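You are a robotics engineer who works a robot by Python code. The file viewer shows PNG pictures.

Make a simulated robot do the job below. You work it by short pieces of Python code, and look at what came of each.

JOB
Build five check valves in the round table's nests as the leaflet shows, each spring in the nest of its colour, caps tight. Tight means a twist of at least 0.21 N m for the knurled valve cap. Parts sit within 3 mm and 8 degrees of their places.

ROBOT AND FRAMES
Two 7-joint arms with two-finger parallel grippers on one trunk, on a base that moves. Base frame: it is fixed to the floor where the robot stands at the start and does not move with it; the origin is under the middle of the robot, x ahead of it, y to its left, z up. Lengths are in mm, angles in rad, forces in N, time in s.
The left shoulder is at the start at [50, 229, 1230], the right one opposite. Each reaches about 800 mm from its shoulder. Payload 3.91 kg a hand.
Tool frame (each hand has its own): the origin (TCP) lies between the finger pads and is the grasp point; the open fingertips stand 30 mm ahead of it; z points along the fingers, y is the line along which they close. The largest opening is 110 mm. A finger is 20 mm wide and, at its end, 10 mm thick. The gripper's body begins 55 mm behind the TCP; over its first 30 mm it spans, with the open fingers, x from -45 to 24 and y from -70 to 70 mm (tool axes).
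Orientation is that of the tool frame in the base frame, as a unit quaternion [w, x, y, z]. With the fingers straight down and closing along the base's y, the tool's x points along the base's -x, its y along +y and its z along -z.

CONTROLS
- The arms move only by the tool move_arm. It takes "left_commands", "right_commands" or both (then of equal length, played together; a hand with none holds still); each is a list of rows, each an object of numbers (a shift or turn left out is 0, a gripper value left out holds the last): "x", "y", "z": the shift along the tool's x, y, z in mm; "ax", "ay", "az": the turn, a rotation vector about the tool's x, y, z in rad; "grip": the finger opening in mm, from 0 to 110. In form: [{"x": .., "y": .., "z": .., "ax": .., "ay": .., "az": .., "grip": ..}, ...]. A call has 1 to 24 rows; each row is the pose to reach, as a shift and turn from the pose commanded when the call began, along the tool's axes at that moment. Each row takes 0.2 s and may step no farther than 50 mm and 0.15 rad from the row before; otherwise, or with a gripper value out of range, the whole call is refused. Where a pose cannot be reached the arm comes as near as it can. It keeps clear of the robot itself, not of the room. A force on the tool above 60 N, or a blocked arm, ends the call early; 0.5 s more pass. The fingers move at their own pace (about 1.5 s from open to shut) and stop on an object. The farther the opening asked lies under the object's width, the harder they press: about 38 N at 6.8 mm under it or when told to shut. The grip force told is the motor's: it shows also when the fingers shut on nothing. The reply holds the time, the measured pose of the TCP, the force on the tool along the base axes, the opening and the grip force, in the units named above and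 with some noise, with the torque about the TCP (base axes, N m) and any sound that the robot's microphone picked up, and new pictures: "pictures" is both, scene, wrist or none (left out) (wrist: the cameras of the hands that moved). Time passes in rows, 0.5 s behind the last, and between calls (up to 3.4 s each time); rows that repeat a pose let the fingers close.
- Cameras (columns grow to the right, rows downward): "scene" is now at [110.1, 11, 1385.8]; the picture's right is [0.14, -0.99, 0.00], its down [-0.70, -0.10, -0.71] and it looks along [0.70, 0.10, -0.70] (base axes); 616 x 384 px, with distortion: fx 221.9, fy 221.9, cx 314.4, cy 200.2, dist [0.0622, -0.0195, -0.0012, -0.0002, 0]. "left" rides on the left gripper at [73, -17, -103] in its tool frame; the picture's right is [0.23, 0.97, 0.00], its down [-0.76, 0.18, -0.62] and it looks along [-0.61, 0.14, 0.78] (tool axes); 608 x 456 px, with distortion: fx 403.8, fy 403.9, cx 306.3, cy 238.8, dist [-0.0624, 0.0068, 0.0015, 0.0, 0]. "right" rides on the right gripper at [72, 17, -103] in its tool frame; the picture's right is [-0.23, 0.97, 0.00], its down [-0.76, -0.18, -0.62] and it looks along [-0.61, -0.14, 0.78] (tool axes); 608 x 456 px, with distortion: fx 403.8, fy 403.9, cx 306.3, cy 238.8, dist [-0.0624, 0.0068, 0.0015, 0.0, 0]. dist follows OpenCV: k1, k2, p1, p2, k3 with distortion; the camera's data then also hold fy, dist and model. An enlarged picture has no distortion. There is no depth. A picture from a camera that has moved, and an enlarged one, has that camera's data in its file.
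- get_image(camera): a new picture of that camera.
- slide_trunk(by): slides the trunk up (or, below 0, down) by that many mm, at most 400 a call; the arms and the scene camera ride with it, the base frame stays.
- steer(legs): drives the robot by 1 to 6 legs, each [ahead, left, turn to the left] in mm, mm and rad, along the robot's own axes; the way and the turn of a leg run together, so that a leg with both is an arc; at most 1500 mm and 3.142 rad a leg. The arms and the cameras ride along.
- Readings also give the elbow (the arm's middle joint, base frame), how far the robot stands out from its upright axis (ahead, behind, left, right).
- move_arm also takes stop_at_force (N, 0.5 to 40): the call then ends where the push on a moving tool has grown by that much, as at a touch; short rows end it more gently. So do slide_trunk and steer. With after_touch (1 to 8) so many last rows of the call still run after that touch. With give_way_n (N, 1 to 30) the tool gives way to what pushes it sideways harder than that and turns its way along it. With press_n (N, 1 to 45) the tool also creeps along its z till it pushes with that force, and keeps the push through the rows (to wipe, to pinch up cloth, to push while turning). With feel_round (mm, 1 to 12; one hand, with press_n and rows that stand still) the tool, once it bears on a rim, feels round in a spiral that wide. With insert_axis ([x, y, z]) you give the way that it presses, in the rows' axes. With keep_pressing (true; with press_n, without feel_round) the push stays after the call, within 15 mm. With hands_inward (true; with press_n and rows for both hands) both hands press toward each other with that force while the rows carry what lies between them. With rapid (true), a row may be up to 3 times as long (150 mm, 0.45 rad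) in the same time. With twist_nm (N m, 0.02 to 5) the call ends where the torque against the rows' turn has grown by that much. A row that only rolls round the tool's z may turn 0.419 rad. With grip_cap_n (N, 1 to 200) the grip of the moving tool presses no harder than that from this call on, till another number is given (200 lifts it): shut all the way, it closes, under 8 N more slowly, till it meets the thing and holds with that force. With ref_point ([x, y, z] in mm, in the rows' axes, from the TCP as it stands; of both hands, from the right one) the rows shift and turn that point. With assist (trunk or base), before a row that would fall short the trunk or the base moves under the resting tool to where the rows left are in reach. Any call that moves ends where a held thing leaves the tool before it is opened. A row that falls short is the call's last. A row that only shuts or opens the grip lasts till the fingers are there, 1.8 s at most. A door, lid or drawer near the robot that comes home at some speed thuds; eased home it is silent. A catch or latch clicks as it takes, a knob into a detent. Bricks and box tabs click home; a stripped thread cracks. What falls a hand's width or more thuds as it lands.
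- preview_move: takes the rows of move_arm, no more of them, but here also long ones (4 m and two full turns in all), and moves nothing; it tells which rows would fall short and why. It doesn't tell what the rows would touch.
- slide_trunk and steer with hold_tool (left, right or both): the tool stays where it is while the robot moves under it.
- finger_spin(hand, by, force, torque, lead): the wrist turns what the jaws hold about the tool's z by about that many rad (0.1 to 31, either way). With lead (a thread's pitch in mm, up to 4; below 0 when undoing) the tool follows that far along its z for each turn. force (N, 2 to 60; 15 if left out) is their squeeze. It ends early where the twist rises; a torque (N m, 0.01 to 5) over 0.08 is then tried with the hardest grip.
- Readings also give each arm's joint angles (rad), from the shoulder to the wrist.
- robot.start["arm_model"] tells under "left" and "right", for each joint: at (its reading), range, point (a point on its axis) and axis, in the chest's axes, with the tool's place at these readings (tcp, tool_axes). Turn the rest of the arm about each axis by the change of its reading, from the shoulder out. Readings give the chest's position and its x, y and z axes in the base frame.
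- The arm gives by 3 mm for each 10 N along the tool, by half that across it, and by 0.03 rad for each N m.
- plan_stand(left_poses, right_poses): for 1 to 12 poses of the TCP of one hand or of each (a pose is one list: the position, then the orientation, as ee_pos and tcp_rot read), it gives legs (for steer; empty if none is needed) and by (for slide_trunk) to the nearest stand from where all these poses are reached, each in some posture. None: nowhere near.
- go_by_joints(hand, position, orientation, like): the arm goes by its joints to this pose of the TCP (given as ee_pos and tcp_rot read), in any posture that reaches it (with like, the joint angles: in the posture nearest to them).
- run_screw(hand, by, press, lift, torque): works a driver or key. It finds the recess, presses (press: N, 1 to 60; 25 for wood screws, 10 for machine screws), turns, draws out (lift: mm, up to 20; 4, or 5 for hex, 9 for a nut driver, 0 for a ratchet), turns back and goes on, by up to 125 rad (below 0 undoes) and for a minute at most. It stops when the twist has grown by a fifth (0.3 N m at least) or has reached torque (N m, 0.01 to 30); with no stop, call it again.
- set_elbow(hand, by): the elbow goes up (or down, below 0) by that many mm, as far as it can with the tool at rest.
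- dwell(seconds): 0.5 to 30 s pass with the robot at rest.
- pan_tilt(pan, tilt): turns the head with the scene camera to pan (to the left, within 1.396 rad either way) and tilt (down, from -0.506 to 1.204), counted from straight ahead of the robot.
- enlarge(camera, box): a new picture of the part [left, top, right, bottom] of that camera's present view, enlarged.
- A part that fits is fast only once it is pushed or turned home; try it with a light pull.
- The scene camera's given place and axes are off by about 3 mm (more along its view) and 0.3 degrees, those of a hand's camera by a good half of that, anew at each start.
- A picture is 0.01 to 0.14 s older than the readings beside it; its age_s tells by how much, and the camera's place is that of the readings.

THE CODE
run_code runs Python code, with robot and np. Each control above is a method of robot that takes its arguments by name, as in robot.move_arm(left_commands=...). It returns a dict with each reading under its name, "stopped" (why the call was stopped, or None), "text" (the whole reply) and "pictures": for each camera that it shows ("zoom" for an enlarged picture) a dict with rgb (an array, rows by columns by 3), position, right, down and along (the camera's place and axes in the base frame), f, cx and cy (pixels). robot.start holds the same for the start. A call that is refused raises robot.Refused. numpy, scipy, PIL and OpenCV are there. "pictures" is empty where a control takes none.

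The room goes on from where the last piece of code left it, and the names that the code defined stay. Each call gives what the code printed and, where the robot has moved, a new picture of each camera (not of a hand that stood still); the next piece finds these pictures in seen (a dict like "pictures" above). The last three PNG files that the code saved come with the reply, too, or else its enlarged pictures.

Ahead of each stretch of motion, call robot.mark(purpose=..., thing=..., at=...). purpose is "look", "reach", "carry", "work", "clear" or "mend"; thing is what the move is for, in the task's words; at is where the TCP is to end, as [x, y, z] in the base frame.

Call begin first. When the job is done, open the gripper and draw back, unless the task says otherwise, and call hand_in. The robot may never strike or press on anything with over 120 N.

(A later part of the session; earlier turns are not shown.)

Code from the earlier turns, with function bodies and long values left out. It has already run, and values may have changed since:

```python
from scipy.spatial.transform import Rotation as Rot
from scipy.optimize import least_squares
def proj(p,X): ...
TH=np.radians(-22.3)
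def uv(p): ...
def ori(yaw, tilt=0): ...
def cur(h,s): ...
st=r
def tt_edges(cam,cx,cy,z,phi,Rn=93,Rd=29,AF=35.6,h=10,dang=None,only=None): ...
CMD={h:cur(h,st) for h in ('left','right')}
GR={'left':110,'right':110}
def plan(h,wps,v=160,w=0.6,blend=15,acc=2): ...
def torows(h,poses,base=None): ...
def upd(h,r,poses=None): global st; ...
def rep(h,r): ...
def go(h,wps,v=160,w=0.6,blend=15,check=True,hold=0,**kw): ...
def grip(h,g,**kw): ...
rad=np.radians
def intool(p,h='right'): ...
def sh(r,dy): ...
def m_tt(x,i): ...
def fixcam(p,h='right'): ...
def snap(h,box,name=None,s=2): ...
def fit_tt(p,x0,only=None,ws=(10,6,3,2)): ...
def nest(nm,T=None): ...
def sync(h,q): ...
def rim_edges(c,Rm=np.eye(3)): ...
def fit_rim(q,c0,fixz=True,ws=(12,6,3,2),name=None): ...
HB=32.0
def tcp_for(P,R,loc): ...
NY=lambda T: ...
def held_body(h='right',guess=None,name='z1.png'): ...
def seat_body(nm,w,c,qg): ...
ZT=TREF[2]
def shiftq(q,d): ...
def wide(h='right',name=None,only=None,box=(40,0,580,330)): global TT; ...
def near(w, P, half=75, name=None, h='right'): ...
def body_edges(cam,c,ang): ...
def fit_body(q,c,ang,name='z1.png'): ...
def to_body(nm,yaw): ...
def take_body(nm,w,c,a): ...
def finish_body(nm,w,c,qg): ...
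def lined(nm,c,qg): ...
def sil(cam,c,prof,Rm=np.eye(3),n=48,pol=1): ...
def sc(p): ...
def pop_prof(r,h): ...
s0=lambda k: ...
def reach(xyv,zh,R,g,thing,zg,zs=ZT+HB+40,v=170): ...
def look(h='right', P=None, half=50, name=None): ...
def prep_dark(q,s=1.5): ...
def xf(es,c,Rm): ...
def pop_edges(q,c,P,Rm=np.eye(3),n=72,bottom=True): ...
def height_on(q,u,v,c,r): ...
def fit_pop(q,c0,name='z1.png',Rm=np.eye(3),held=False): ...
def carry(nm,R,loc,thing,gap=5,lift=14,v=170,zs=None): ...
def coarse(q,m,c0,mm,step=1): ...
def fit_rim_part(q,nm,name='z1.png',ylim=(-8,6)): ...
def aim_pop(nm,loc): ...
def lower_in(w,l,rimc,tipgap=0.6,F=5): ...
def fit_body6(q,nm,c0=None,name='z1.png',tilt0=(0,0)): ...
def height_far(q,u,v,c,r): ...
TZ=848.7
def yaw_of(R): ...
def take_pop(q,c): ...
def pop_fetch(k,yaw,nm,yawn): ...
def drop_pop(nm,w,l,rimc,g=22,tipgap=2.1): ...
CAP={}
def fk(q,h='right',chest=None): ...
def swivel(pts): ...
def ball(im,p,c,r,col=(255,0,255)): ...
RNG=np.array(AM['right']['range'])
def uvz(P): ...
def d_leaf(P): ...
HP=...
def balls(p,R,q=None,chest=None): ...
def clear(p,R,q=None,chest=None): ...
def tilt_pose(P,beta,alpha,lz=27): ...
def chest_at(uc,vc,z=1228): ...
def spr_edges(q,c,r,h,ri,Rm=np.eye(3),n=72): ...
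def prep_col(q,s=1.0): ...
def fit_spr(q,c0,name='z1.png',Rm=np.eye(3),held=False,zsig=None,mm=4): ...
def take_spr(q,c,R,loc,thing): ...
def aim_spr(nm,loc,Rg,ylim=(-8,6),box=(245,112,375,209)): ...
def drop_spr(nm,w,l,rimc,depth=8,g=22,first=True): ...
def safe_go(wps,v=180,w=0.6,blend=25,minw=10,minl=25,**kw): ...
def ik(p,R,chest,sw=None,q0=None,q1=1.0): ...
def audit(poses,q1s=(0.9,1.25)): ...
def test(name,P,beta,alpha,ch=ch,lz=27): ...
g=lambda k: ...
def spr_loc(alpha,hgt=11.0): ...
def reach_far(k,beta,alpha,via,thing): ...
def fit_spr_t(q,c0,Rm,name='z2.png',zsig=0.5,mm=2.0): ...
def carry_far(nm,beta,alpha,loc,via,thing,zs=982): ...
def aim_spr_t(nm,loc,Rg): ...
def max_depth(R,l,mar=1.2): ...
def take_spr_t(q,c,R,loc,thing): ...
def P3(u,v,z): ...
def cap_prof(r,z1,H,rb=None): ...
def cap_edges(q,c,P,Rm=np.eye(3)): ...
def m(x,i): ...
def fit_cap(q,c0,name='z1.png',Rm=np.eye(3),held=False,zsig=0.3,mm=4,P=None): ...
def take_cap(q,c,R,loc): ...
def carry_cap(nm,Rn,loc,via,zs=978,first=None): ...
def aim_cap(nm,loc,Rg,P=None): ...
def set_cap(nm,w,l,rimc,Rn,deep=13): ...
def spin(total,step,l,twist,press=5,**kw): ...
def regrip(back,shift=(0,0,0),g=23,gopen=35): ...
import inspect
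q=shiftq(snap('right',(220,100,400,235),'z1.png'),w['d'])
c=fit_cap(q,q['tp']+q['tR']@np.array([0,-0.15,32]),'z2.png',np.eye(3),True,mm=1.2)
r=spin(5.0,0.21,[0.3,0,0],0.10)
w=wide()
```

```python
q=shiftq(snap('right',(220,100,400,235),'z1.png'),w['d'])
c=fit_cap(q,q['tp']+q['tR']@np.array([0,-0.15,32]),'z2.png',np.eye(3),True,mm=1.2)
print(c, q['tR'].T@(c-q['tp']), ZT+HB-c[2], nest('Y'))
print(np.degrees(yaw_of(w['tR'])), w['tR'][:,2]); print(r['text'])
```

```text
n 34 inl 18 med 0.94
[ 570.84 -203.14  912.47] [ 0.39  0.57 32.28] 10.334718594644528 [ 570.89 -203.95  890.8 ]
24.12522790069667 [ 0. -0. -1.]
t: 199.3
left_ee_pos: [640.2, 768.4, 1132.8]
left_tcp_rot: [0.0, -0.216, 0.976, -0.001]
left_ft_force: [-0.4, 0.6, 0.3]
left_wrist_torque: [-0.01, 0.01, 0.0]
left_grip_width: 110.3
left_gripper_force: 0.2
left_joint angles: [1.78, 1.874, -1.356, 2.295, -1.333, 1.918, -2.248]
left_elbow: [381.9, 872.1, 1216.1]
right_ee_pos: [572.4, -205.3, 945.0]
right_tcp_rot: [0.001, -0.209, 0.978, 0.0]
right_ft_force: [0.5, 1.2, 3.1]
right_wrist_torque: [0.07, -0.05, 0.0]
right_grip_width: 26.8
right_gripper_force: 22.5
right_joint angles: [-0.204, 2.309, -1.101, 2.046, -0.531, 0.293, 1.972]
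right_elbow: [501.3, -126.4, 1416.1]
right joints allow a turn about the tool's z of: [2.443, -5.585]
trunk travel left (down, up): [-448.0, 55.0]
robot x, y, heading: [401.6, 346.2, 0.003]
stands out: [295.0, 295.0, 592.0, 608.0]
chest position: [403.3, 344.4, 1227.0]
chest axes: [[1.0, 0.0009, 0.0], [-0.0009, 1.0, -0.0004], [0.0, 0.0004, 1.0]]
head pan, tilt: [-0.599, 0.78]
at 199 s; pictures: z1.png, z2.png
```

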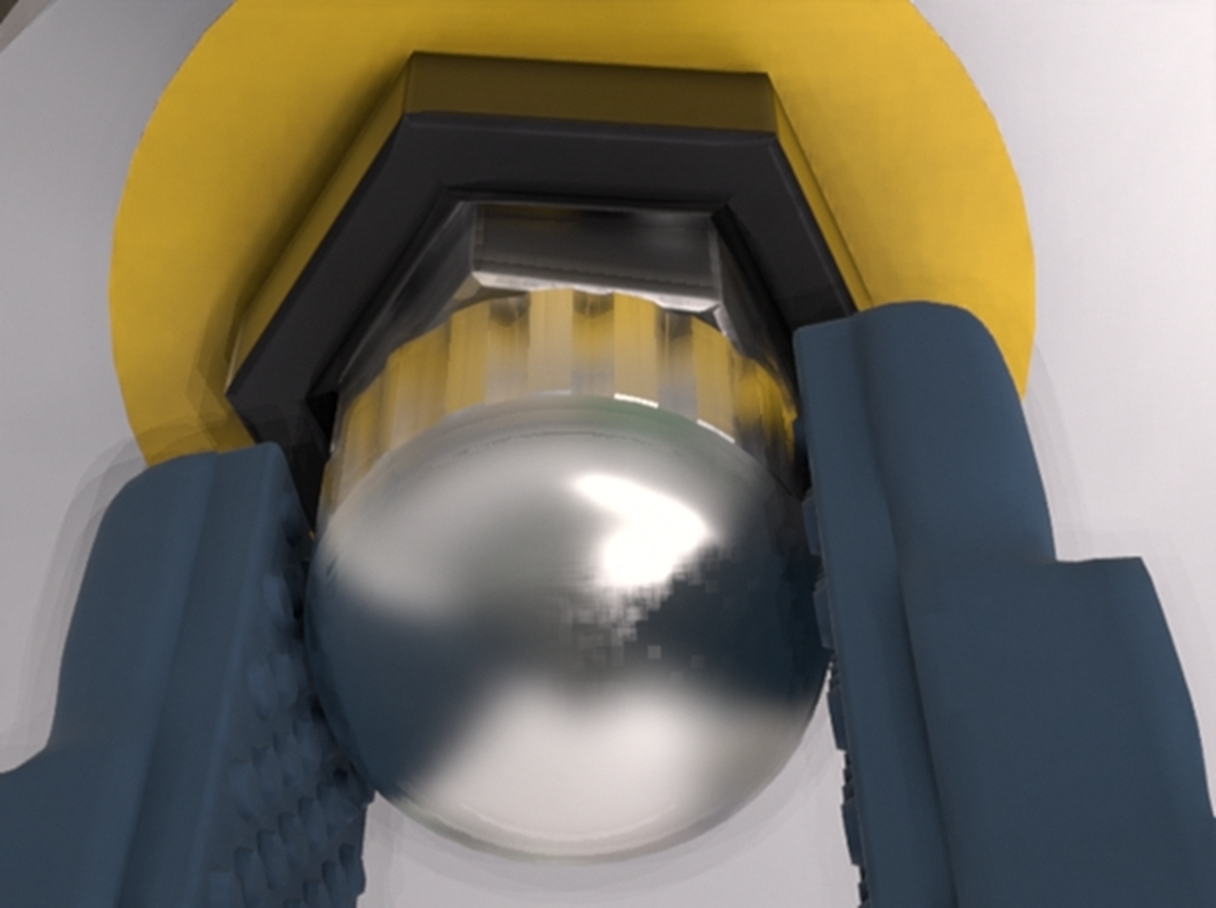

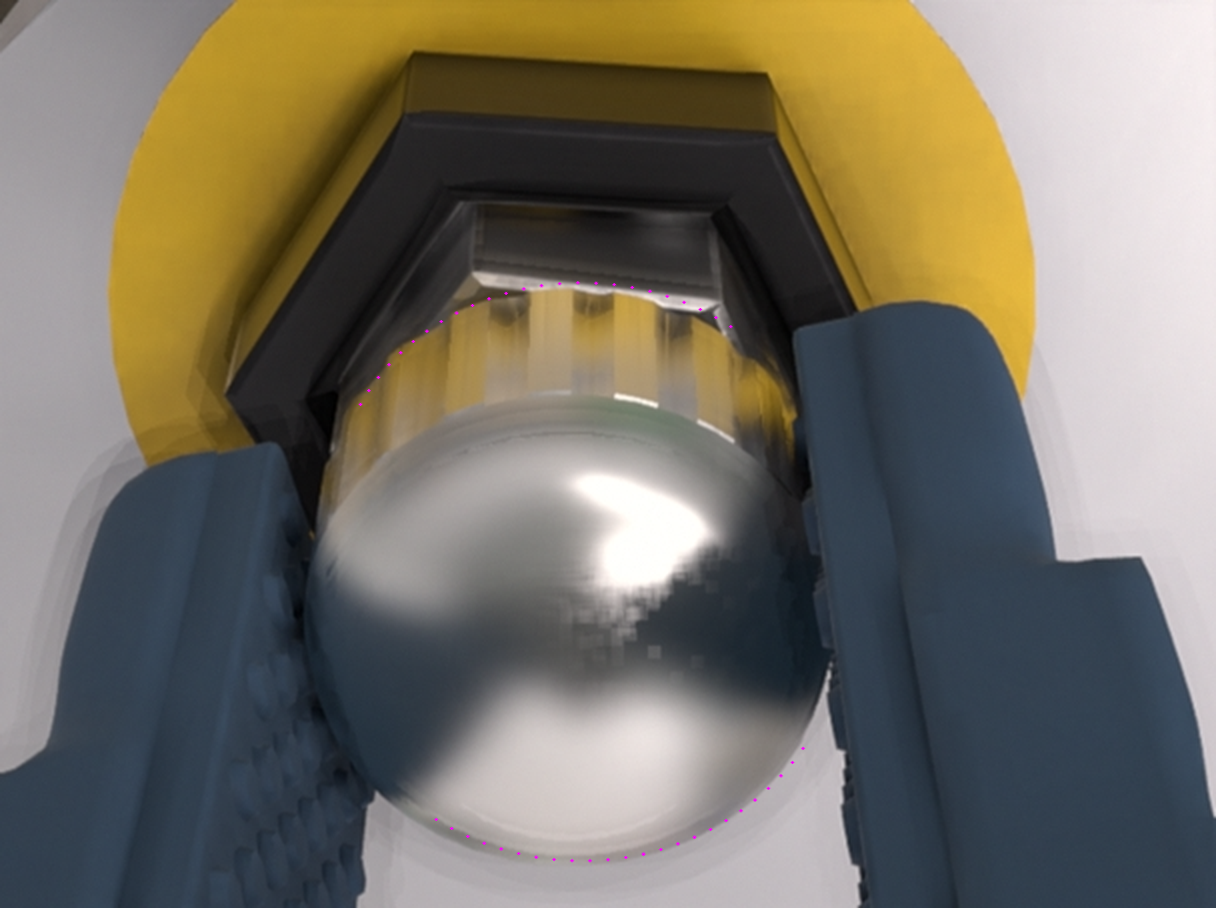

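```python
r=regrip(5.0,(0,0,-0.5))
w=wide(); l=w['tR'].T@(nest('Y')+[0,0,HB-10.2]-w['tp']); print(np.degrees(yaw_of(w['tR'])), l)
assert np.hypot(*l[:2])<1.6
r=grip('right',23)
r=spin(4.6,0.2,[0.5*l[0],0,0],0.10)
print(r['stopped']); print([l for l in r['text'].split('\n') if 'sound' in l.lower() or 'heard' in l.lower() or 'torque' in l.lower()])
w=wide()
```

```text
t=203.0 stop=None pos=[ 571.  -205.2  943.9] d=[0. 0. 0.] dR=[0. 0. 0.] F=[0.3, -1.0, 0.8] M=[-0.01, -0.01, -0.01] w=34.9 gf=0.1 q=[0.613, 2.14, -1.429, 2.046, -1.396, 0.742, -2.417]
n 99 inl 95 med 0.22
shift [0.66 0.53 0.01] phi 13.68 tp [ 571.37 -204.05  943.74] vs cmd [ 0.37  1.15 -0.16]
-49.153124801016574 [-0.04 -0.23 31.14]
t=203.8 stop=None pos=[ 571.  -205.2  944.1] d=[0.  0.  0.2] dR=[-0.16  4.47  3.64] F=[-0.5, 1.1, -0.3] M=[-0.05, -0.02, 0.0] w=27.4 gf=22.4 q=[0.613, 2.14, -1.429, 2.046, -1.396, 0.744, -2.419]
t=208.1 stop=stopped in row 19 (right hand): the torque grew by the amount asked; the commanded pose is now the measured one pos=[ 570.8 -202.9  943.5] d=[0. 0. 0.] dR=[0. 0. 0.] F=[0.1, -0.2, -0.4] M=[0.0, -0.02, 0.01] w=26.5 gf=20.7 q=[0.044, 2.229, -1.18, 2.046, -1.009, 0.414, 0.895]
rolled 3.31
stopped in row 19 (right hand): the torque grew by the amount asked; the commanded pose is now the measured one
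['left_wrist_torque: [-0.03, 0.03, 0.02]', 'right_wrist_torque: [0.0, -0.02, 0.01]', 'stopped in row 19 (right hand): the torque grew by the amount asked; the commanded pose is now the measured one']
n 149 inl 144 med 0.19
shift [ 0.16 -0.16 -0.68] phi 13.59 tp [ 570.87 -204.34  942.5 ] vs cmd [ 0.07 -1.44 -1.  ]
at 208 s; pictures: scene, right, 494_zoom.png, 497_zoom.png
```

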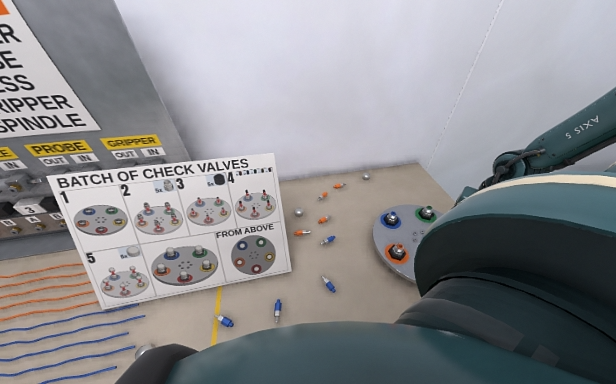

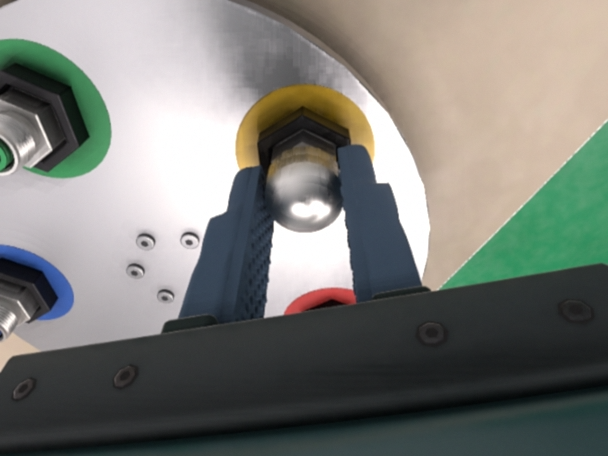

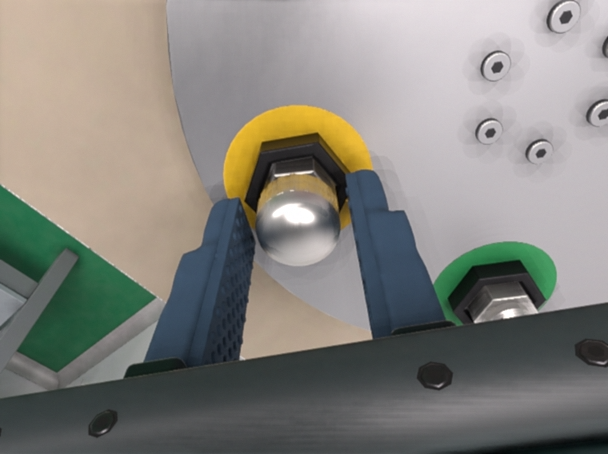

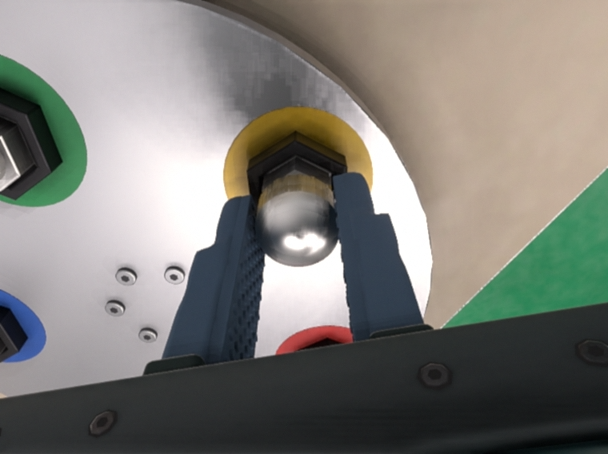

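```python
def tighten(tw=0.30,step=0.03,n=24):
    y0=yaw_of(cur('right',st)[1]); m0=st['right_wrist_torque'][2]
    r=robot.move_arm(right_commands=[{'az':step*(i+1)} for i in range(n)],twist_nm=tw); upd('right',r); rep('right',r)
    dy=(y0-yaw_of(cur('right',r)[1])+np.pi)%(2*np.pi)-np.pi
    print('turned',round(dy,3),'M0',m0,[l for l in r['text'].split('\n') if 'sound' in l.lower() or 'hear' in l.lower()]); return r
qa=snap('right',(220,100,400,235),'z1.png')
r=tighten()
print(r['text'])
qb=snap('right',(220,100,400,235),'z2.png')
w=wide()
```

```text
t=210.6 stop=stopped in row 7 (right hand): the torque grew by the amount asked; the commanded pose is now the measured one pos=[ 570.9 -202.7  943.5] d=[0. 0. 0.] dR=[0. 0. 0.] F=[-0.7, -0.6, -0.8] M=[-0.01, -0.01, -0.02] w=26.5 gf=20.1 q=[-0.003, 2.241, -1.162, 2.046, -0.951, 0.387, 1.031]
turned 0.179 M0 0.01 []
t: 210.6
left_ee_pos: [640.2, 768.0, 1133.0]
left_tcp_rot: [0.0, -0.216, 0.976, -0.001]
left_ft_force: [-0.1, -0.3, 0.3]
left_wrist_torque: [-0.01, -0.03, 0.02]
left_grip_width: 110.3
left_gripper_force: 0.1
left_joint angles: [1.778, 1.874, -1.358, 2.297, -1.333, 1.916, -2.248]
left_elbow: [377.3, 873.3, 1216.5]
right_ee_pos: [570.9, -202.7, 943.5]
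right_tcp_rot: [0.001, 0.756, -0.654, 0.002]
right_ft_force: [-0.7, -0.6, -0.8]
right_wrist_torque: [-0.01, -0.01, -0.02]
right_grip_width: 26.5
right_gripper_force: 20.1
right_joint angles: [-0.003, 2.241, -1.162, 2.046, -0.951, 0.387, 1.031]
right_elbow: [462.0, -141.4, 1407.4]
right joints allow a turn about the tool's z of: [3.665, -4.189]
trunk travel left (down, up): [-448.0, 55.0]
robot x, y, heading: [401.6, 346.2, 0.003]
stands out: [295.0, 295.0, 592.0, 649.0]
chest position: [403.3, 344.0, 1227.5]
chest axes: [[1.0, 0.0009, 0.0], [-0.0009, 1.0, 0.0], [0.0, 0.0, 1.0]]
head pan, tilt: [-0.599, 0.78]
stopped in row 7 (right hand): the torque grew by the amount asked; the commanded pose is now the measured one
n 160 inl 148 med 0.27
shift [ 0.61 -0.68 -0.15] phi 13.53 tp [ 571.01 -204.09  942.8 ] vs cmd [ 0.11 -1.39 -0.7 ]
at 211 s; pictures: scene, right, z1.png, z2.png
```

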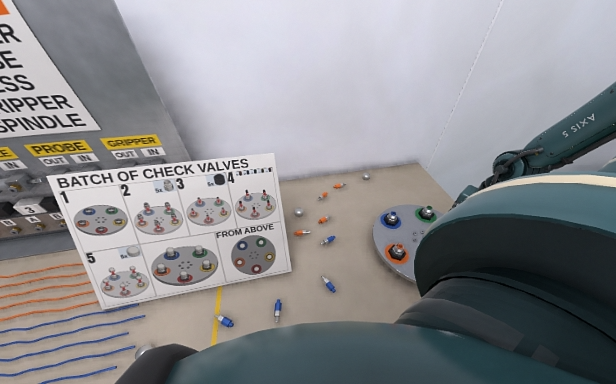

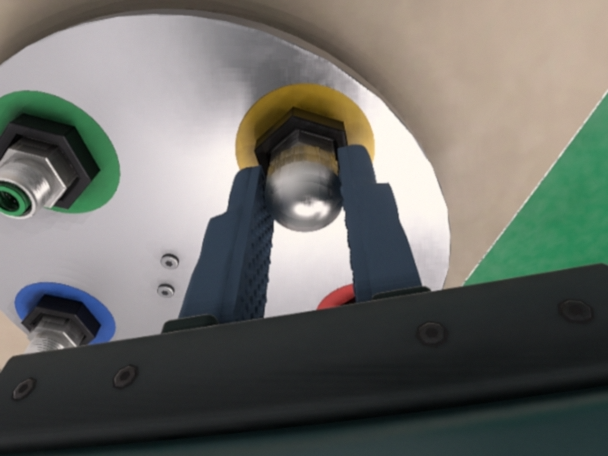

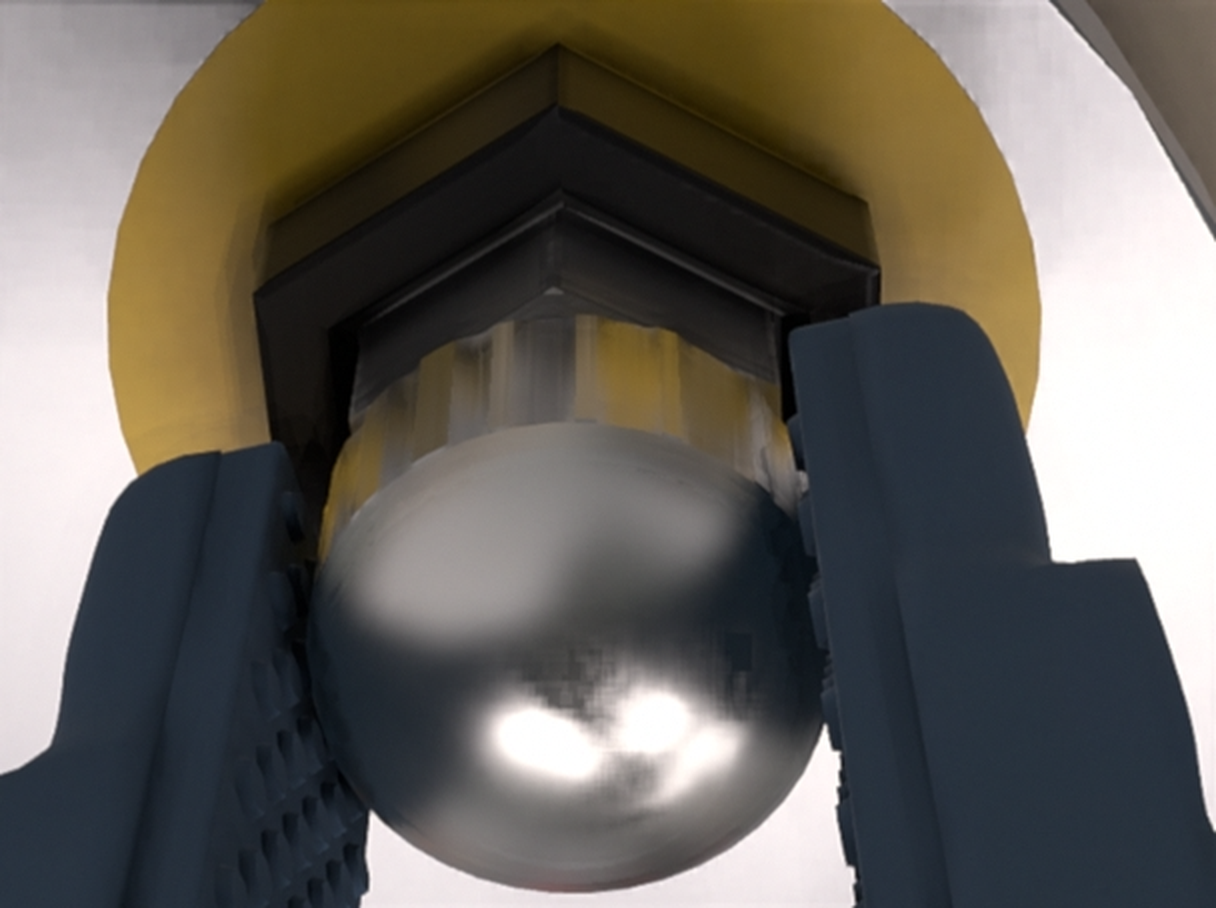

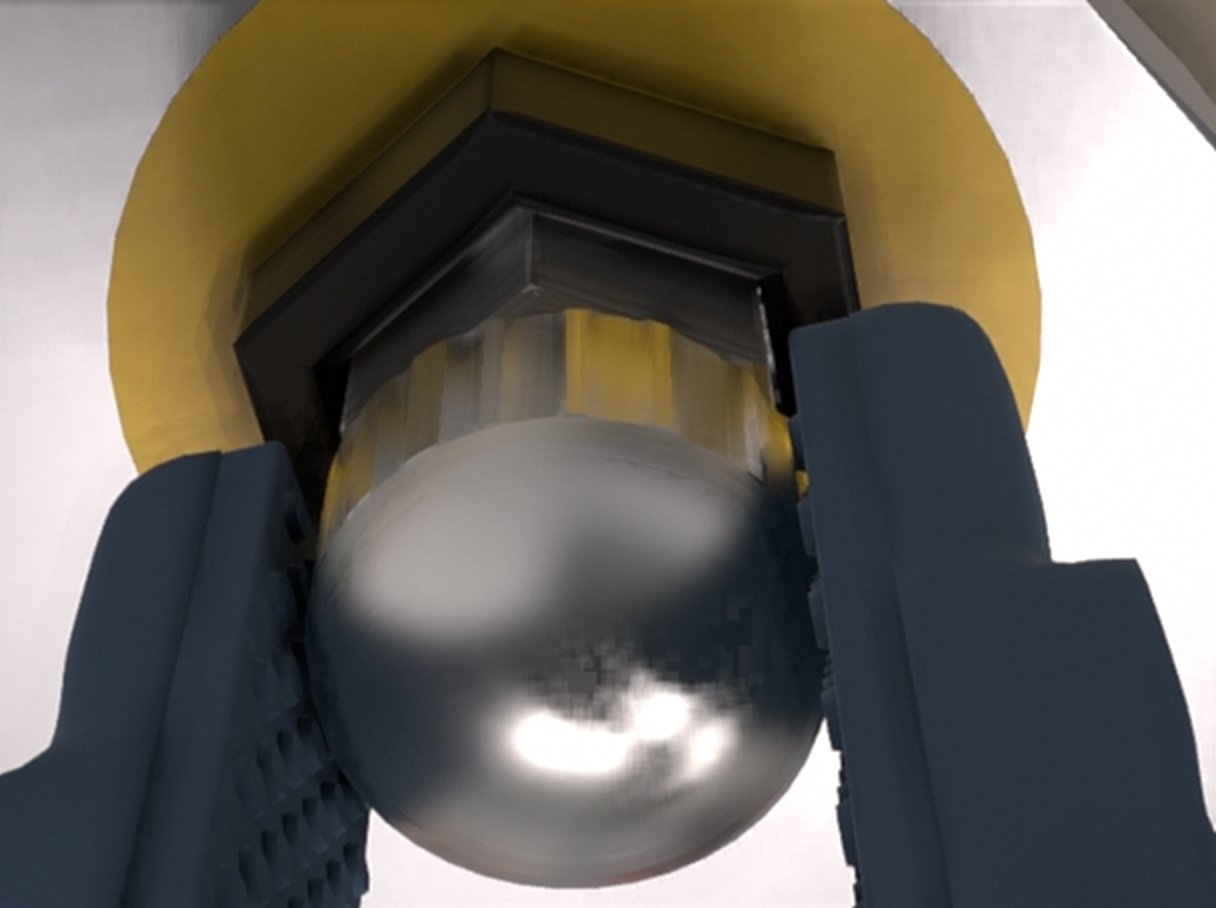

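```python
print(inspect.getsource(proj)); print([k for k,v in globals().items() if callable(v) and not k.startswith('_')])
q=shiftq(qb,w['d'])
def bp(q,u,v,z):
    d=q['along']+q['right']*(u-q['cx'])/q['f']+q['down']*(v-q['cy'])/q.get('fy',q['f']); return q['position']+d*(z-q['position'][2])/d[2]
n=nest('Y')
for nm,(u,v),z in [('nest out a',(493,110),ZT+8),('nest out b',(843,215),ZT+8),('nest out c',(236,347),ZT+8),('nest in a',(513,190),ZT+8),('nest in b',(779,275),ZT+8),('body a',(535,292),ZT+18),('body b',(776,395),ZT+18),('body a low',(532,208),ZT+8),('body b low',(760,285),ZT+8)]:
    p=bp(q,u/2,v/2,z)-n; print(nm,p,np.hypot(*p[:2]).round(1),np.degrees(np.arctan2(p[1],p[0])).round(1))
print(CAP)
```

```text
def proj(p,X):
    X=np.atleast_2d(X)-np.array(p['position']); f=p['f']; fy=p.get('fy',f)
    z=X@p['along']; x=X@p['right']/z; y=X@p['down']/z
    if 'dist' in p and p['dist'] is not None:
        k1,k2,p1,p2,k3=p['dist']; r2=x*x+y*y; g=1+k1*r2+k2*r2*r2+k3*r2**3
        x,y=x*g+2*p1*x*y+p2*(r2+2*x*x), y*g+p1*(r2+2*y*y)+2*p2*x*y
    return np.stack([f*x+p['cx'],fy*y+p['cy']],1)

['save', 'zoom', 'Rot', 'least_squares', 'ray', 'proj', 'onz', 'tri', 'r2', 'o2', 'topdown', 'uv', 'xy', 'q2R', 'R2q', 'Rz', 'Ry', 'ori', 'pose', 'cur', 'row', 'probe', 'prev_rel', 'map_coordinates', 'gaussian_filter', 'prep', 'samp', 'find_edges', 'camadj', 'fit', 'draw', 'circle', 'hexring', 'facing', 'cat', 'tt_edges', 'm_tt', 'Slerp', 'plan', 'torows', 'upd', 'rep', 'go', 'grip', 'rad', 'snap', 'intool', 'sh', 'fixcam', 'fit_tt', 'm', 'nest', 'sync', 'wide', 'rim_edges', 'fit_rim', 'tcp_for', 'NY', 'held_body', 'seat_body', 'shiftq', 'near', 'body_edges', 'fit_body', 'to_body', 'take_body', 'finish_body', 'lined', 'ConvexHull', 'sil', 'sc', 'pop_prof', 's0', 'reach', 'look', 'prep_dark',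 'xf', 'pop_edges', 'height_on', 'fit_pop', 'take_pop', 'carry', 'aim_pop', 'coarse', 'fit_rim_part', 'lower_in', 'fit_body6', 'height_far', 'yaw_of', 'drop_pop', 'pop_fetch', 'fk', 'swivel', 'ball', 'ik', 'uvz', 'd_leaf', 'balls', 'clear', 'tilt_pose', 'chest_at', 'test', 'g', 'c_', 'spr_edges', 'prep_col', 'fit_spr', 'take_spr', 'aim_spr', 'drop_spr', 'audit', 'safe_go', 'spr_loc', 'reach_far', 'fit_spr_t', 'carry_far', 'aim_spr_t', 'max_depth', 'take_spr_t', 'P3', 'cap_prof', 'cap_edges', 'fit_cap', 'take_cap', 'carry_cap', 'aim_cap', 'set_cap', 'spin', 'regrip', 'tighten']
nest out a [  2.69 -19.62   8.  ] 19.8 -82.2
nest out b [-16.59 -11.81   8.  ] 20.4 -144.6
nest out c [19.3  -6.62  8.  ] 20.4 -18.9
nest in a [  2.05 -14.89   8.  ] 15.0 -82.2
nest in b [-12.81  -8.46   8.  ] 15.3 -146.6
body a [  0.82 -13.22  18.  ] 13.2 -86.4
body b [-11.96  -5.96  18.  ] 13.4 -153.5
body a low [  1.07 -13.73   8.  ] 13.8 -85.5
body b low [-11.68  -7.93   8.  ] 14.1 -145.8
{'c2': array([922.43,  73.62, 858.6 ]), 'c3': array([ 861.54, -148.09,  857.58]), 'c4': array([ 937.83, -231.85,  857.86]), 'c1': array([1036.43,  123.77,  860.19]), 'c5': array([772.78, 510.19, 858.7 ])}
at 211 s; pictures: none, as the robot has not moved
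```

```python
ch=np.array(st['chest position'])
for b in (0,-30,-150,-165,-180,-195,-210,-240):
    test('c2',[924,73,TZ+63-27],b,0,ch)
for b in (0,-30,-60,-90):
    test('O',nest('O')+[0,0,57-27],b,0,ch)
```

```text
c2     b=   0 a=  0 err=  0.0 q=[ 1.    0.72 -1.08  1.42 -2.    1.59 -2.17] wall= 123 leaf=  11 
c2     b= -30 a=  0 err=  0.0 q=[ 1.    0.72 -1.08  1.42 -2.    1.59 -1.64] wall= 104 leaf=   1 
c2     b=-150 a=  0 err=  0.0 q=[ 1.    0.72 -1.08  1.42 -2.    1.59  0.45] wall=  71 leaf=  20 
c2     b=-165 a=  0 err=  0.0 q=[ 1.    0.72 -1.08  1.42 -2.    1.59  0.71] wall=  65 leaf=  20 
c2     b=-180 a=  0 err=  0.0 q=[ 1.    0.72 -1.08  1.42 -2.    1.59  0.97] wall=  65 leaf=  20 
c2     b=-195 a=  0 err=  0.0 q=[ 1.    0.72 -1.08  1.42 -2.    1.59  1.23] wall=  69 leaf=  20 
c2     b=-210 a=  0 err=  0.0 q=[ 1.    0.72 -1.08  1.42 -2.    1.59  1.5 ] wall=  79 leaf=  20 
c2     b=-240 a=  0 err=  0.0 q=[ 1.    0.72 -1.08  1.42 -2.    1.59  2.02] wall= 105 leaf=  20 
O      b=   0 a=  0 err=  0.0 q=[ 1.    1.82 -1.47  2.4  -1.82  1.17 -2.11] wall= 344 leaf= 200 
O      b= -30 a=  0 err=  0.0 q=[ 1.    1.82 -1.47  2.4  -1.82  1.17 -1.59] wall= 325 leaf= 207 
O      b= -60 a=  0 err=  0.0 q=[ 1.    1.82 -1.47  2.4  -1.82  1.17 -1.06] wall= 315 leaf= 207 
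O      b= -90 a=  0 err=  0.0 q=[ 1.    1.82 -1.47  2.4  -1.82  1.17 -0.54] wall= 329 leaf= 182
at 211 s; pictures: none, as the robot has not moved
```

```python
sync('right',w); p,R=CMD['right']
R2=ori(TH+rad(-190),0); c2=np.array([924.0,73.0,TZ]); u2,v2=uv(c2)[:2]
pre=P3(u2+10,v2-40,TZ+80)
wps=[(p+[0,0,48],None,36,90),(np.r_[P3(u2-20,v2-130,0)[:2],995],ori(TH+rad(-200),0)),(pre,R2,None,110)]
GR['right']=36; print(audit(plan('right',wps,190,0.6,30),q1s=(0.0,0.5,1.0)))
robot.mark(purpose='clear',thing='capped yellow valve',at=list(p+[0,0,48]))
CMD['right']=cur('right',st); r=grip('right',36); sync('right',w)
robot.mark(purpose='reach',thing='valve cap',at=list(pre))
r=safe_go(wps,v=190,blend=30)
print(clear(*cur('right',r),np.array(r['right_joint angles']),np.array(r['chest position'])), r['right_elbow'])
q=look(P=c2+[0,0,10],half=60,name='z1.png')
snap('scene',(200,90,440,270),'z2.png');
```

```text
audit n=18 wall=57 leaf=55@17 ikerr=0.0 J4 1.44..2.10 J5 -2.93 J6 0.40..2.22 J7 0.53..1.38 end [ 0.62  0.23 -0.    1.44 -2.93  2.07  0.53] -79
audit n=18 wall=57 leaf=55@17 ikerr=0.0 J4 1.44..2.10 J5 -2.93 J6 0.70..2.22 J7 0.53..1.40 end [ 0.62  0.23 -0.    1.44 -2.93  2.07  0.53] -79
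audit n=18 wall=57 leaf=55@17 ikerr=0.0 J4 1.44..2.10 J5 -1.96 J6 0.98..1.66 J7 1.08..1.40 end [ 1.    0.82 -1.04  1.44 -1.96  1.61  1.08] -18
[57.27 54.5 ]
t=211.2 stop=None pos=[ 570.9 -202.7  943.5] d=[0. 0. 0.] dR=[0. 0. 0.] F=[0.8, -0.5, 0.2] M=[0.01, 0.03, 0.03] w=35.3 gf=0.0 q=[-0.003, 2.241, -1.162, 2.046, -0.951, 0.387, 1.031]
audit n=18 wall=57 leaf=55@17 ikerr=0.0 J4 1.44..2.10 J5 -2.06 J6 0.92..1.72 J7 1.04..1.40 end [ 0.9   0.77 -0.87  1.44 -2.06  1.69  1.04] -26
audit n=18 wall=57 leaf=55@17 ikerr=0.0 J4 1.44..2.10 J5 -1.76 J6 1.12..1.54 J7 1.13..1.40 end [ 1.25  0.88 -1.43  1.44 -1.76  1.44  1.13] -3
t=215.4 stop=None pos=[914.8  34.  929.6] d=[-3.27  1.8   0.9 ] dR=[ 3.29 -3.04 -0.  ] F=[-0.3, -0.5, 0.4] M=[0.04, 0.02, -0.03] w=35.3 gf=0.0 q=[-1.168, 2.546, 0.482, 1.461, -0.995, 0.827, 1.009]
(np.float64(61.15735396927113), np.float64(52.45597688138665)) [700.7, -50.3, 1314.4]
at 215 s; pictures: scene, right, z1.png, z2.png
```

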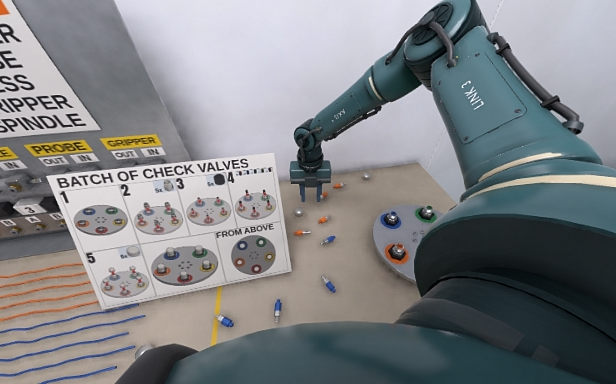

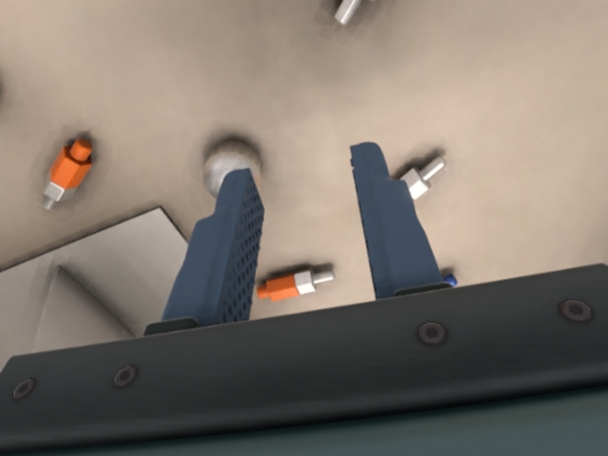

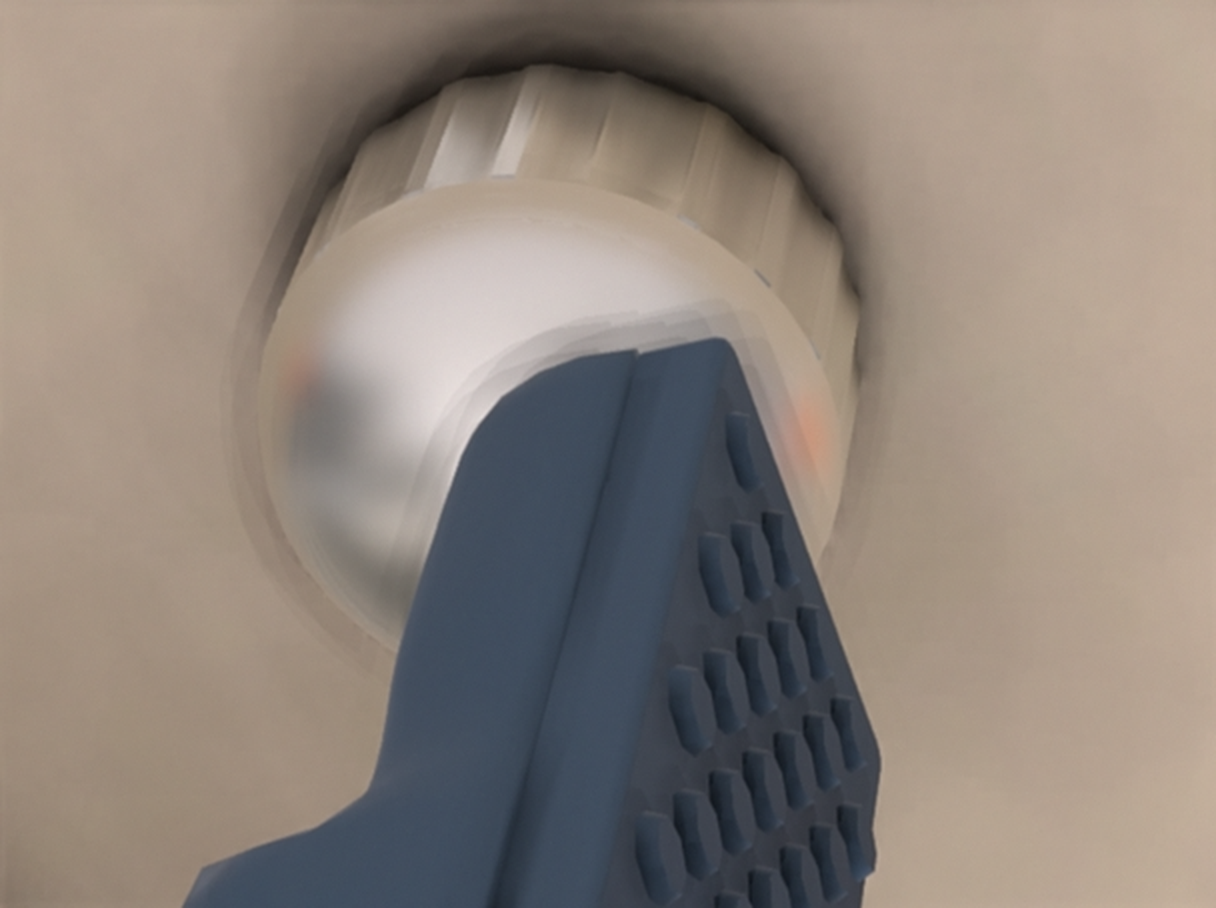

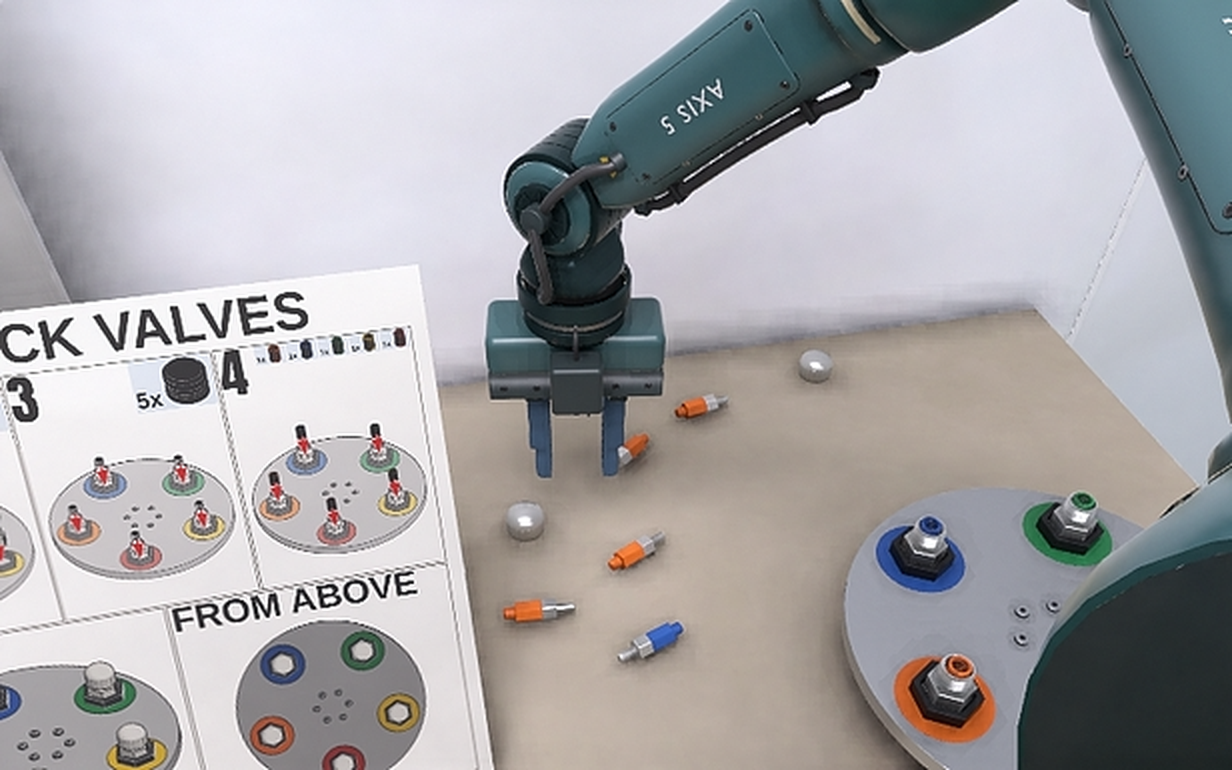

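```python
print(r['text'])
ch=np.array(st['chest position']); qn=np.array(st['right_joint angles'])
print(swivel(fk(qn)[0]))
hov=np.r_[c2[:2],TZ+63]; low=np.r_[c2[:2],TZ+33.7]
print(robot.preview_move(right_commands=torows('right',[(hov,R2,36),(low,R2,36)]))['text'])
for nm,pp in (('now',pre),('low',low)):
  qq=qn.copy()
  for sw in (-45,-35,-30,-25,-20,-15,-10,-5,0,5,10,20):
    qq,e=ik(pp,R2,ch,sw=sw,q0=qq); print(nm,sw,round(e,1),qq,np.round(clear(pp,R2,qq,ch)))
```

```text
t: 215.4
left_ee_pos: [640.2, 768.1, 1132.9]
left_tcp_rot: [0.0, -0.216, 0.976, -0.001]
left_ft_force: [-0.2, -0.2, -0.2]
left_wrist_torque: [-0.01, 0.01, 0.02]
left_grip_width: 110.3
left_gripper_force: 0.1
left_joint angles: [1.778, 1.874, -1.358, 2.297, -1.333, 1.916, -2.248]
left_elbow: [379.7, 872.1, 1215.0]
right_ee_pos: [914.8, 34.0, 929.6]
right_tcp_rot: [-0.002, 0.96, -0.278, 0.001]
right_ft_force: [-0.3, -0.5, 0.4]
right_wrist_torque: [0.04, 0.02, -0.03]
right_grip_width: 35.3
right_gripper_force: 0.0
right_joint angles: [-1.168, 2.546, 0.482, 1.461, -0.995, 0.827, 1.009]
right_elbow: [700.7, -50.3, 1314.4]
right joints allow a turn about the tool's z of: [0.0, 0.0]
trunk travel left (down, up): [-448.0, 55.0]
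robot x, y, heading: [401.6, 346.2, 0.003]
stands out: [589.0, 295.0, 592.0, 466.0]
chest position: [403.2, 344.0, 1227.4]
chest axes: [[1.0, 0.0009, 0.0], [-0.0009, 1.0, 0.0], [0.0, 0.0, 1.0]]
head pan, tilt: [-0.599, 0.78]
50.39197069372361
right hand would fall short: row 1, 2 (row 1: joint 1, 2 at its end (1 is at the shoulder); short by 46.0 mm and 0.0 rad; another posture of the arm reaches the last pose; with assist the robot looks for a place from which the rows are in reach)
now -45 0.0 [-2.42  2.54  2.64  1.44 -2.34  1.87  0.91] [57. 55.]
now -35 0.0 [-2.34  2.45  2.46  1.44 -2.19  1.78  0.98] [57. 55.]
now -30 0.0 [-2.29  2.41  2.36  1.44 -2.12  1.73  1.02] [57. 55.]
now -25 0.0 [-2.23  2.37  2.25  1.44 -2.05  1.68  1.05] [57. 55.]
now -20 0.0 [-2.17  2.33  2.14  1.44 -1.98  1.63  1.07] [57. 55.]
now -15 0.0 [-2.09  2.31  2.02  1.44 -1.92  1.57  1.09] [57. 55.]
now -10 0.0 [-2.01  2.29  1.9   1.44 -1.85  1.52  1.11] [57. 55.]
now -5 0.0 [-1.93  2.27  1.77  1.44 -1.79  1.46  1.12] [57. 55.]
now 0 0.0 [-1.84  2.26  1.63  1.44 -1.72  1.4   1.14] [57. 55.]
now 5 0.0 [-1.75  2.26  1.5   1.44 -1.66  1.35  1.14] [57. 55.]
now 10 0.0 [-1.66  2.27  1.36  1.44 -1.6   1.29  1.15] [57. 55.]
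now 20 0.0 [-1.5   2.31  1.11  1.44 -1.47  1.17  1.14] [57. 55.]
low -45 0.0 [-2.44  2.63  2.55  1.37 -2.39  1.77  0.96] [67. 31.]
low -35 0.0 [-2.36  2.54  2.37  1.37 -2.24  1.68  1.03] [67. 31.]
low -30 0.0 [-2.31  2.5   2.28  1.37 -2.17  1.64  1.07] [67. 31.]
low -25 0.0 [-2.25  2.47  2.18  1.37 -2.1   1.59  1.1 ] [67. 31.]
low -20 0.0 [-2.19  2.44  2.07  1.37 -2.04  1.54  1.12] [67. 31.]
low -15 0.0 [-2.13  2.42  1.96  1.37 -1.97  1.49  1.15] [67. 31.]
low -10 0.0 [-2.06  2.4   1.85  1.37 -1.91  1.44  1.17] [67. 31.]
low -5 0.0 [-1.99  2.39  1.73  1.37 -1.84  1.38  1.18] [67. 31.]
low 0 0.0 [-1.91  2.38  1.61  1.37 -1.78  1.33  1.2 ] [67. 31.]
low 5 0.0 [-1.84  2.39  1.49  1.37 -1.71  1.27  1.21] [67. 31.]
low 10 0.0 [-1.76  2.39  1.37  1.37 -1.65  1.22  1.22] [67. 31.]
low 20 0.0 [-1.63  2.43  1.14  1.37 -1.52  1.11  1.22] [67. 31.]
at 215 s; pictures: scene
```

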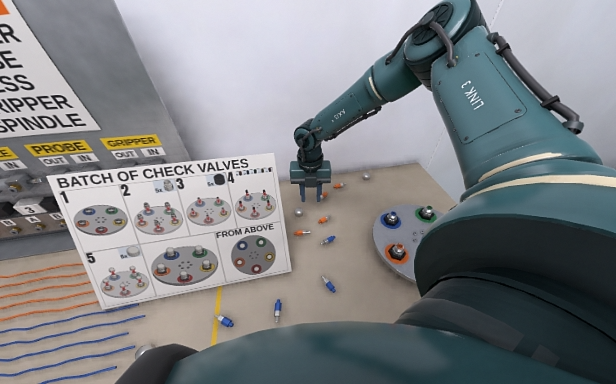

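```python
pts,axs,tp,tR=fk(qn,chest=ch); print(np.round(pts,0)); print(np.round(axs,2))
def ikq1(p,R,chest,q1,q0):
    def f(q):
        pts,axs,tp,tR=fk(np.r_[q1,q],chest=chest); return np.r_[tp-p,200*Rot.from_matrix(tR@R.T).as_rotvec()]
    s=least_squares(f,q0[1:],max_nfev=60); return np.r_[q1,s.x],np.linalg.norm(s.fun)
for d in ([0,0,0],[0,0,55],[0,0,-50],[0,0,-100],[0,0,-150],[0,0,-200],[0,50,0],[0,70,0],[0,90,0],[30,60,0]):
    out=[]
    for pp in (hov,low):
        qq,e=ikq1(pp,R2,ch+np.array(d),-1.12,qn); out.append((qq.round(2),round(e,1)))
    print(d,out)
print('joint interpolation')
qe,_=ik(hov+[-15,-40,40],R2,ch,q0=np.array([1,0.8,-1.05,1.44,-1.96,1.6,1.08]),q1=1.0)
for s in np.linspace(0,1,11):
    qq=qn+(qe-qn)*s; _,_,tp,tR=fk(qq,chest=ch); print(round(s,1),tp.round(0),np.round(clear(tp,tR,qq,ch)))
```

```text
[[ 453.  179. 1227.]
 [ 453.  115. 1227.]
 [ 524.   63. 1258.]
 [ 701.  -51. 1314.]
 [ 779.  -33. 1257.]
 [ 915.   33. 1120.]
 [ 915.   33. 1065.]]
[[ 0.   -1.    0.  ]
 [-0.39  0.    0.92]
 [ 0.76 -0.56  0.32]
 [ 0.28  0.73  0.62]
 [ 0.67  0.32 -0.67]
 [-0.43  0.9   0.  ]
 [ 0.    0.   -1.  ]]
[0, 0, 0] [(array([-1.12,  3.03, -0.  ,  1.44, -0.09,  0.57,  0.54]), np.float64(3.3)), (array([-1.12,  3.02, -0.  ,  1.51, -0.11,  0.45,  0.55]), np.float64(24.6))]
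[0, 0, 55] [(array([-1.12,  3.02, -0.  ,  1.57, -0.13,  0.37,  0.57]), np.float64(44.8)), (array([-1.12,  3.01, -0.  ,  1.62, -0.16,  0.29,  0.59]), np.float64(69.1))]
[0, 0, -50] [(array([-1.12,  2.62,  0.53,  1.47, -0.97,  0.89,  1.08]), np.float64(0.0)), (array([-1.12,  2.77,  0.31,  1.44, -0.7 ,  0.72,  0.94]), np.float64(0.0))]
[0, 0, -100] [(array([-1.12,  2.48,  0.77,  1.5 , -1.14,  1.12,  1.16]), np.float64(0.0)), (array([-1.12,  2.55,  0.64,  1.49, -1.06,  0.99,  1.12]), np.float64(0.0))]
[0, 0, -150] [(array([-1.12,  2.41,  0.96,  1.5 , -1.21,  1.31,  1.18]), np.float64(0.0)), (array([-1.12,  2.44,  0.85,  1.5 , -1.18,  1.2 ,  1.17]), np.float64(0.0))]
[0, 0, -200] [(array([-1.12,  2.38,  1.12,  1.47, -1.24,  1.48,  1.19]), np.float64(0.0)), (array([-1.12,  2.39,  1.03,  1.49, -1.22,  1.38,  1.18]), np.float64(0.0))]
[0, 50, 0] [(array([-1.12,  2.9 , -0.  ,  1.41, -0.19,  0.59,  0.5 ]), np.float64(5.0)), (array([-1.12,  2.88, -0.  ,  1.49, -0.22,  0.47,  0.52]), np.float64(25.8))]
[0, 70, 0] [(array([-1.12,  2.85, -0.  ,  1.4 , -0.22,  0.6 ,  0.48]), np.float64(6.0)), (array([-1.12,  2.83, -0.  ,  1.47, -0.26,  0.49,  0.51]), np.float64(26.6))]
[0, 90, 0] [(array([-1.12,  2.8 , -0.  ,  1.38, -0.25,  0.62,  0.45]), np.float64(7.4)), (array([-1.12,  2.78, -0.  ,  1.45, -0.3 ,  0.5 ,  0.49]), np.float64(27.6))]
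[30, 60, 0] [(array([-1.12,  2.59,  0.29,  1.52, -0.86,  0.68,  0.92]), np.float64(0.0)), (array([-1.12,  2.84, -0.  ,  1.54, -0.29,  0.46,  0.54]), np.float64(11.5))]
joint interpolation
0.0 [916.  34. 930.] [60. 53.]
0.1 [909. -83. 989.] [ 38. 135.]
0.2 [ 871. -174. 1026.] [ 48. 218.]
0.3 [ 822. -234. 1033.] [ 76. 285.]
0.4 [ 778. -262. 1013.] [105. 326.]
0.5 [ 754. -258.  977.] [125. 338.]
0.6 [ 755. -226.  937.] [129. 317.]
0.7 [ 779. -174.  908.] [117. 268.]
0.8 [ 819. -109.  899.] [ 96. 201.]
0.9 [865. -38. 914.] [ 76. 126.]
1.0 [909.  33. 952.] [66. 49.]
at 215 s; pictures: none, as the robot has not moved
```

```python
c4=np.array([940.0,-233.0,TZ]); print(uv(c4))
for b,a in ((-10,15),(-10,20),(-25,20),(-40,20),(-10,25)):
    pp,RR=tilt_pose(c4+[0,0,6],b,a,27)
    for q1 in (-1.1,-0.8,-0.5):
        q0=qn.copy(); q0[6]=-2.3; qq,e=ikq1(pp,RR,ch,q1,q0); print(b,a,q1,round(e,1),qq,np.round(clear(pp,RR,qq,ch)))
    test('c4',c4+[0,0,6],b,a,ch)
print(HP)
```

```text
[484.22 245.07]
-10 15 -1.1 48.1 [-1.1   2.34 -0.    1.27 -0.67  0.37 -2.79] [ 13. 275.]
-10 15 -0.8 97.6 [-0.8   2.06 -0.    1.51 -1.29  0.4  -2.44] [ 13. 291.]
-10 15 -0.5 122.2 [-0.5   1.66 -0.    1.6  -1.74  0.58 -2.4 ] [ 13. 291.]
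c4     b= -10 a= 15 err=  0.0 q=[ 1.    1.02 -1.15  0.9  -1.87  1.1  -2.69] wall=  13 leaf= 289 
-10 20 -1.1 41.6 [-1.1   2.33 -0.    1.3  -0.83  0.29 -2.64] [ 21. 273.]
-10 20 -0.8 91.6 [-0.8   2.05 -0.    1.53 -1.47  0.36 -2.29] [ 21. 283.]
-10 20 -0.5 114.8 [-0.5   1.63 -0.    1.62 -1.86  0.55 -2.32] [ 21. 283.]
c4     b= -10 a= 20 err=  0.0 q=[ 1.    1.08 -1.24  1.03 -1.89  0.98 -2.58] wall=  21 leaf= 283 
-25 20 -1.1 45.2 [-1.1   2.36 -0.    1.31 -1.02  0.34 -2.18] [  4. 260.]
-25 20 -0.8 97.1 [-0.8   2.08 -0.    1.55 -1.55  0.41 -1.94] [  4. 268.]
-25 20 -0.5 122.1 [-0.5   1.65 -0.    1.64 -1.93  0.6  -2.  ] [  4. 268.]
c4     b= -25 a= 20 err=  0.0 q=[ 1.    1.04 -1.21  1.02 -2.01  1.07 -2.27] wall=   4 leaf= 268 
-40 20 -1.1 51.3 [-1.1   2.4  -0.    1.32 -1.09  0.4  -1.84] [ -9. 249.]
-40 20 -0.8 104.6 [-0.8   2.11 -0.    1.56 -1.57  0.46 -1.65] [ -9. 255.]
-40 20 -0.5 131.4 [-0.5   1.67 -0.    1.66 -1.96  0.65 -1.72] [ -9. 255.]
c4     b= -40 a= 20 err=  0.0 q=[ 1.    0.98 -1.16  0.96 -2.11  1.17 -2.01] wall=  -9 leaf= 255 
-10 25 -1.1 36.7 [-1.1   2.32 -0.    1.34 -1.12  0.21 -2.37] [ 29. 271.]
-10 25 -0.8 86.9 [-0.8   2.03 -0.    1.56 -1.69  0.33 -2.1 ] [ 29. 275.]
-10 25 -0.5 108.2 [-0.5   1.6  -0.    1.64 -2.    0.52 -2.23] [ 29. 275.]
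c4     b= -10 a= 25 err=  0.0 q=[ 1.    1.14 -1.31  1.13 -1.96  0.88 -2.45] wall=  29 leaf= 275 
[[ -45.  -70.  -55.]
 [ -45.  -70.  -85.]
 [ -45.    0.  -55.]
 [ -45.    0.  -85.]
 [ -45.   70.  -55.]
 [ -45.   70.  -85.]
 [  24.  -70.  -55.]
 [  24.  -70.  -85.]
 [  24.    0.  -55.]
 [  24.    0.  -85.]
 [  24.   70.  -55.]
 [  24.   70.  -85.]
 [ -48.  -60. -112.]
 [ -48.   60. -112.]
 [  30.  -60. -112.]
 [  30.   60. -112.]
 [ -10.  -28.   30.]
 [ -10.  -28.    0.]
 [ -10.   28.   30.]
 [ -10.   28.    0.]
 [  10.  -28.   30.]
 [  10.  -28.    0.]
 [  10.   28.   30.]
 [  10.   28.    0.]]
at 215 s; pictures: none, as the robot has not moved
```

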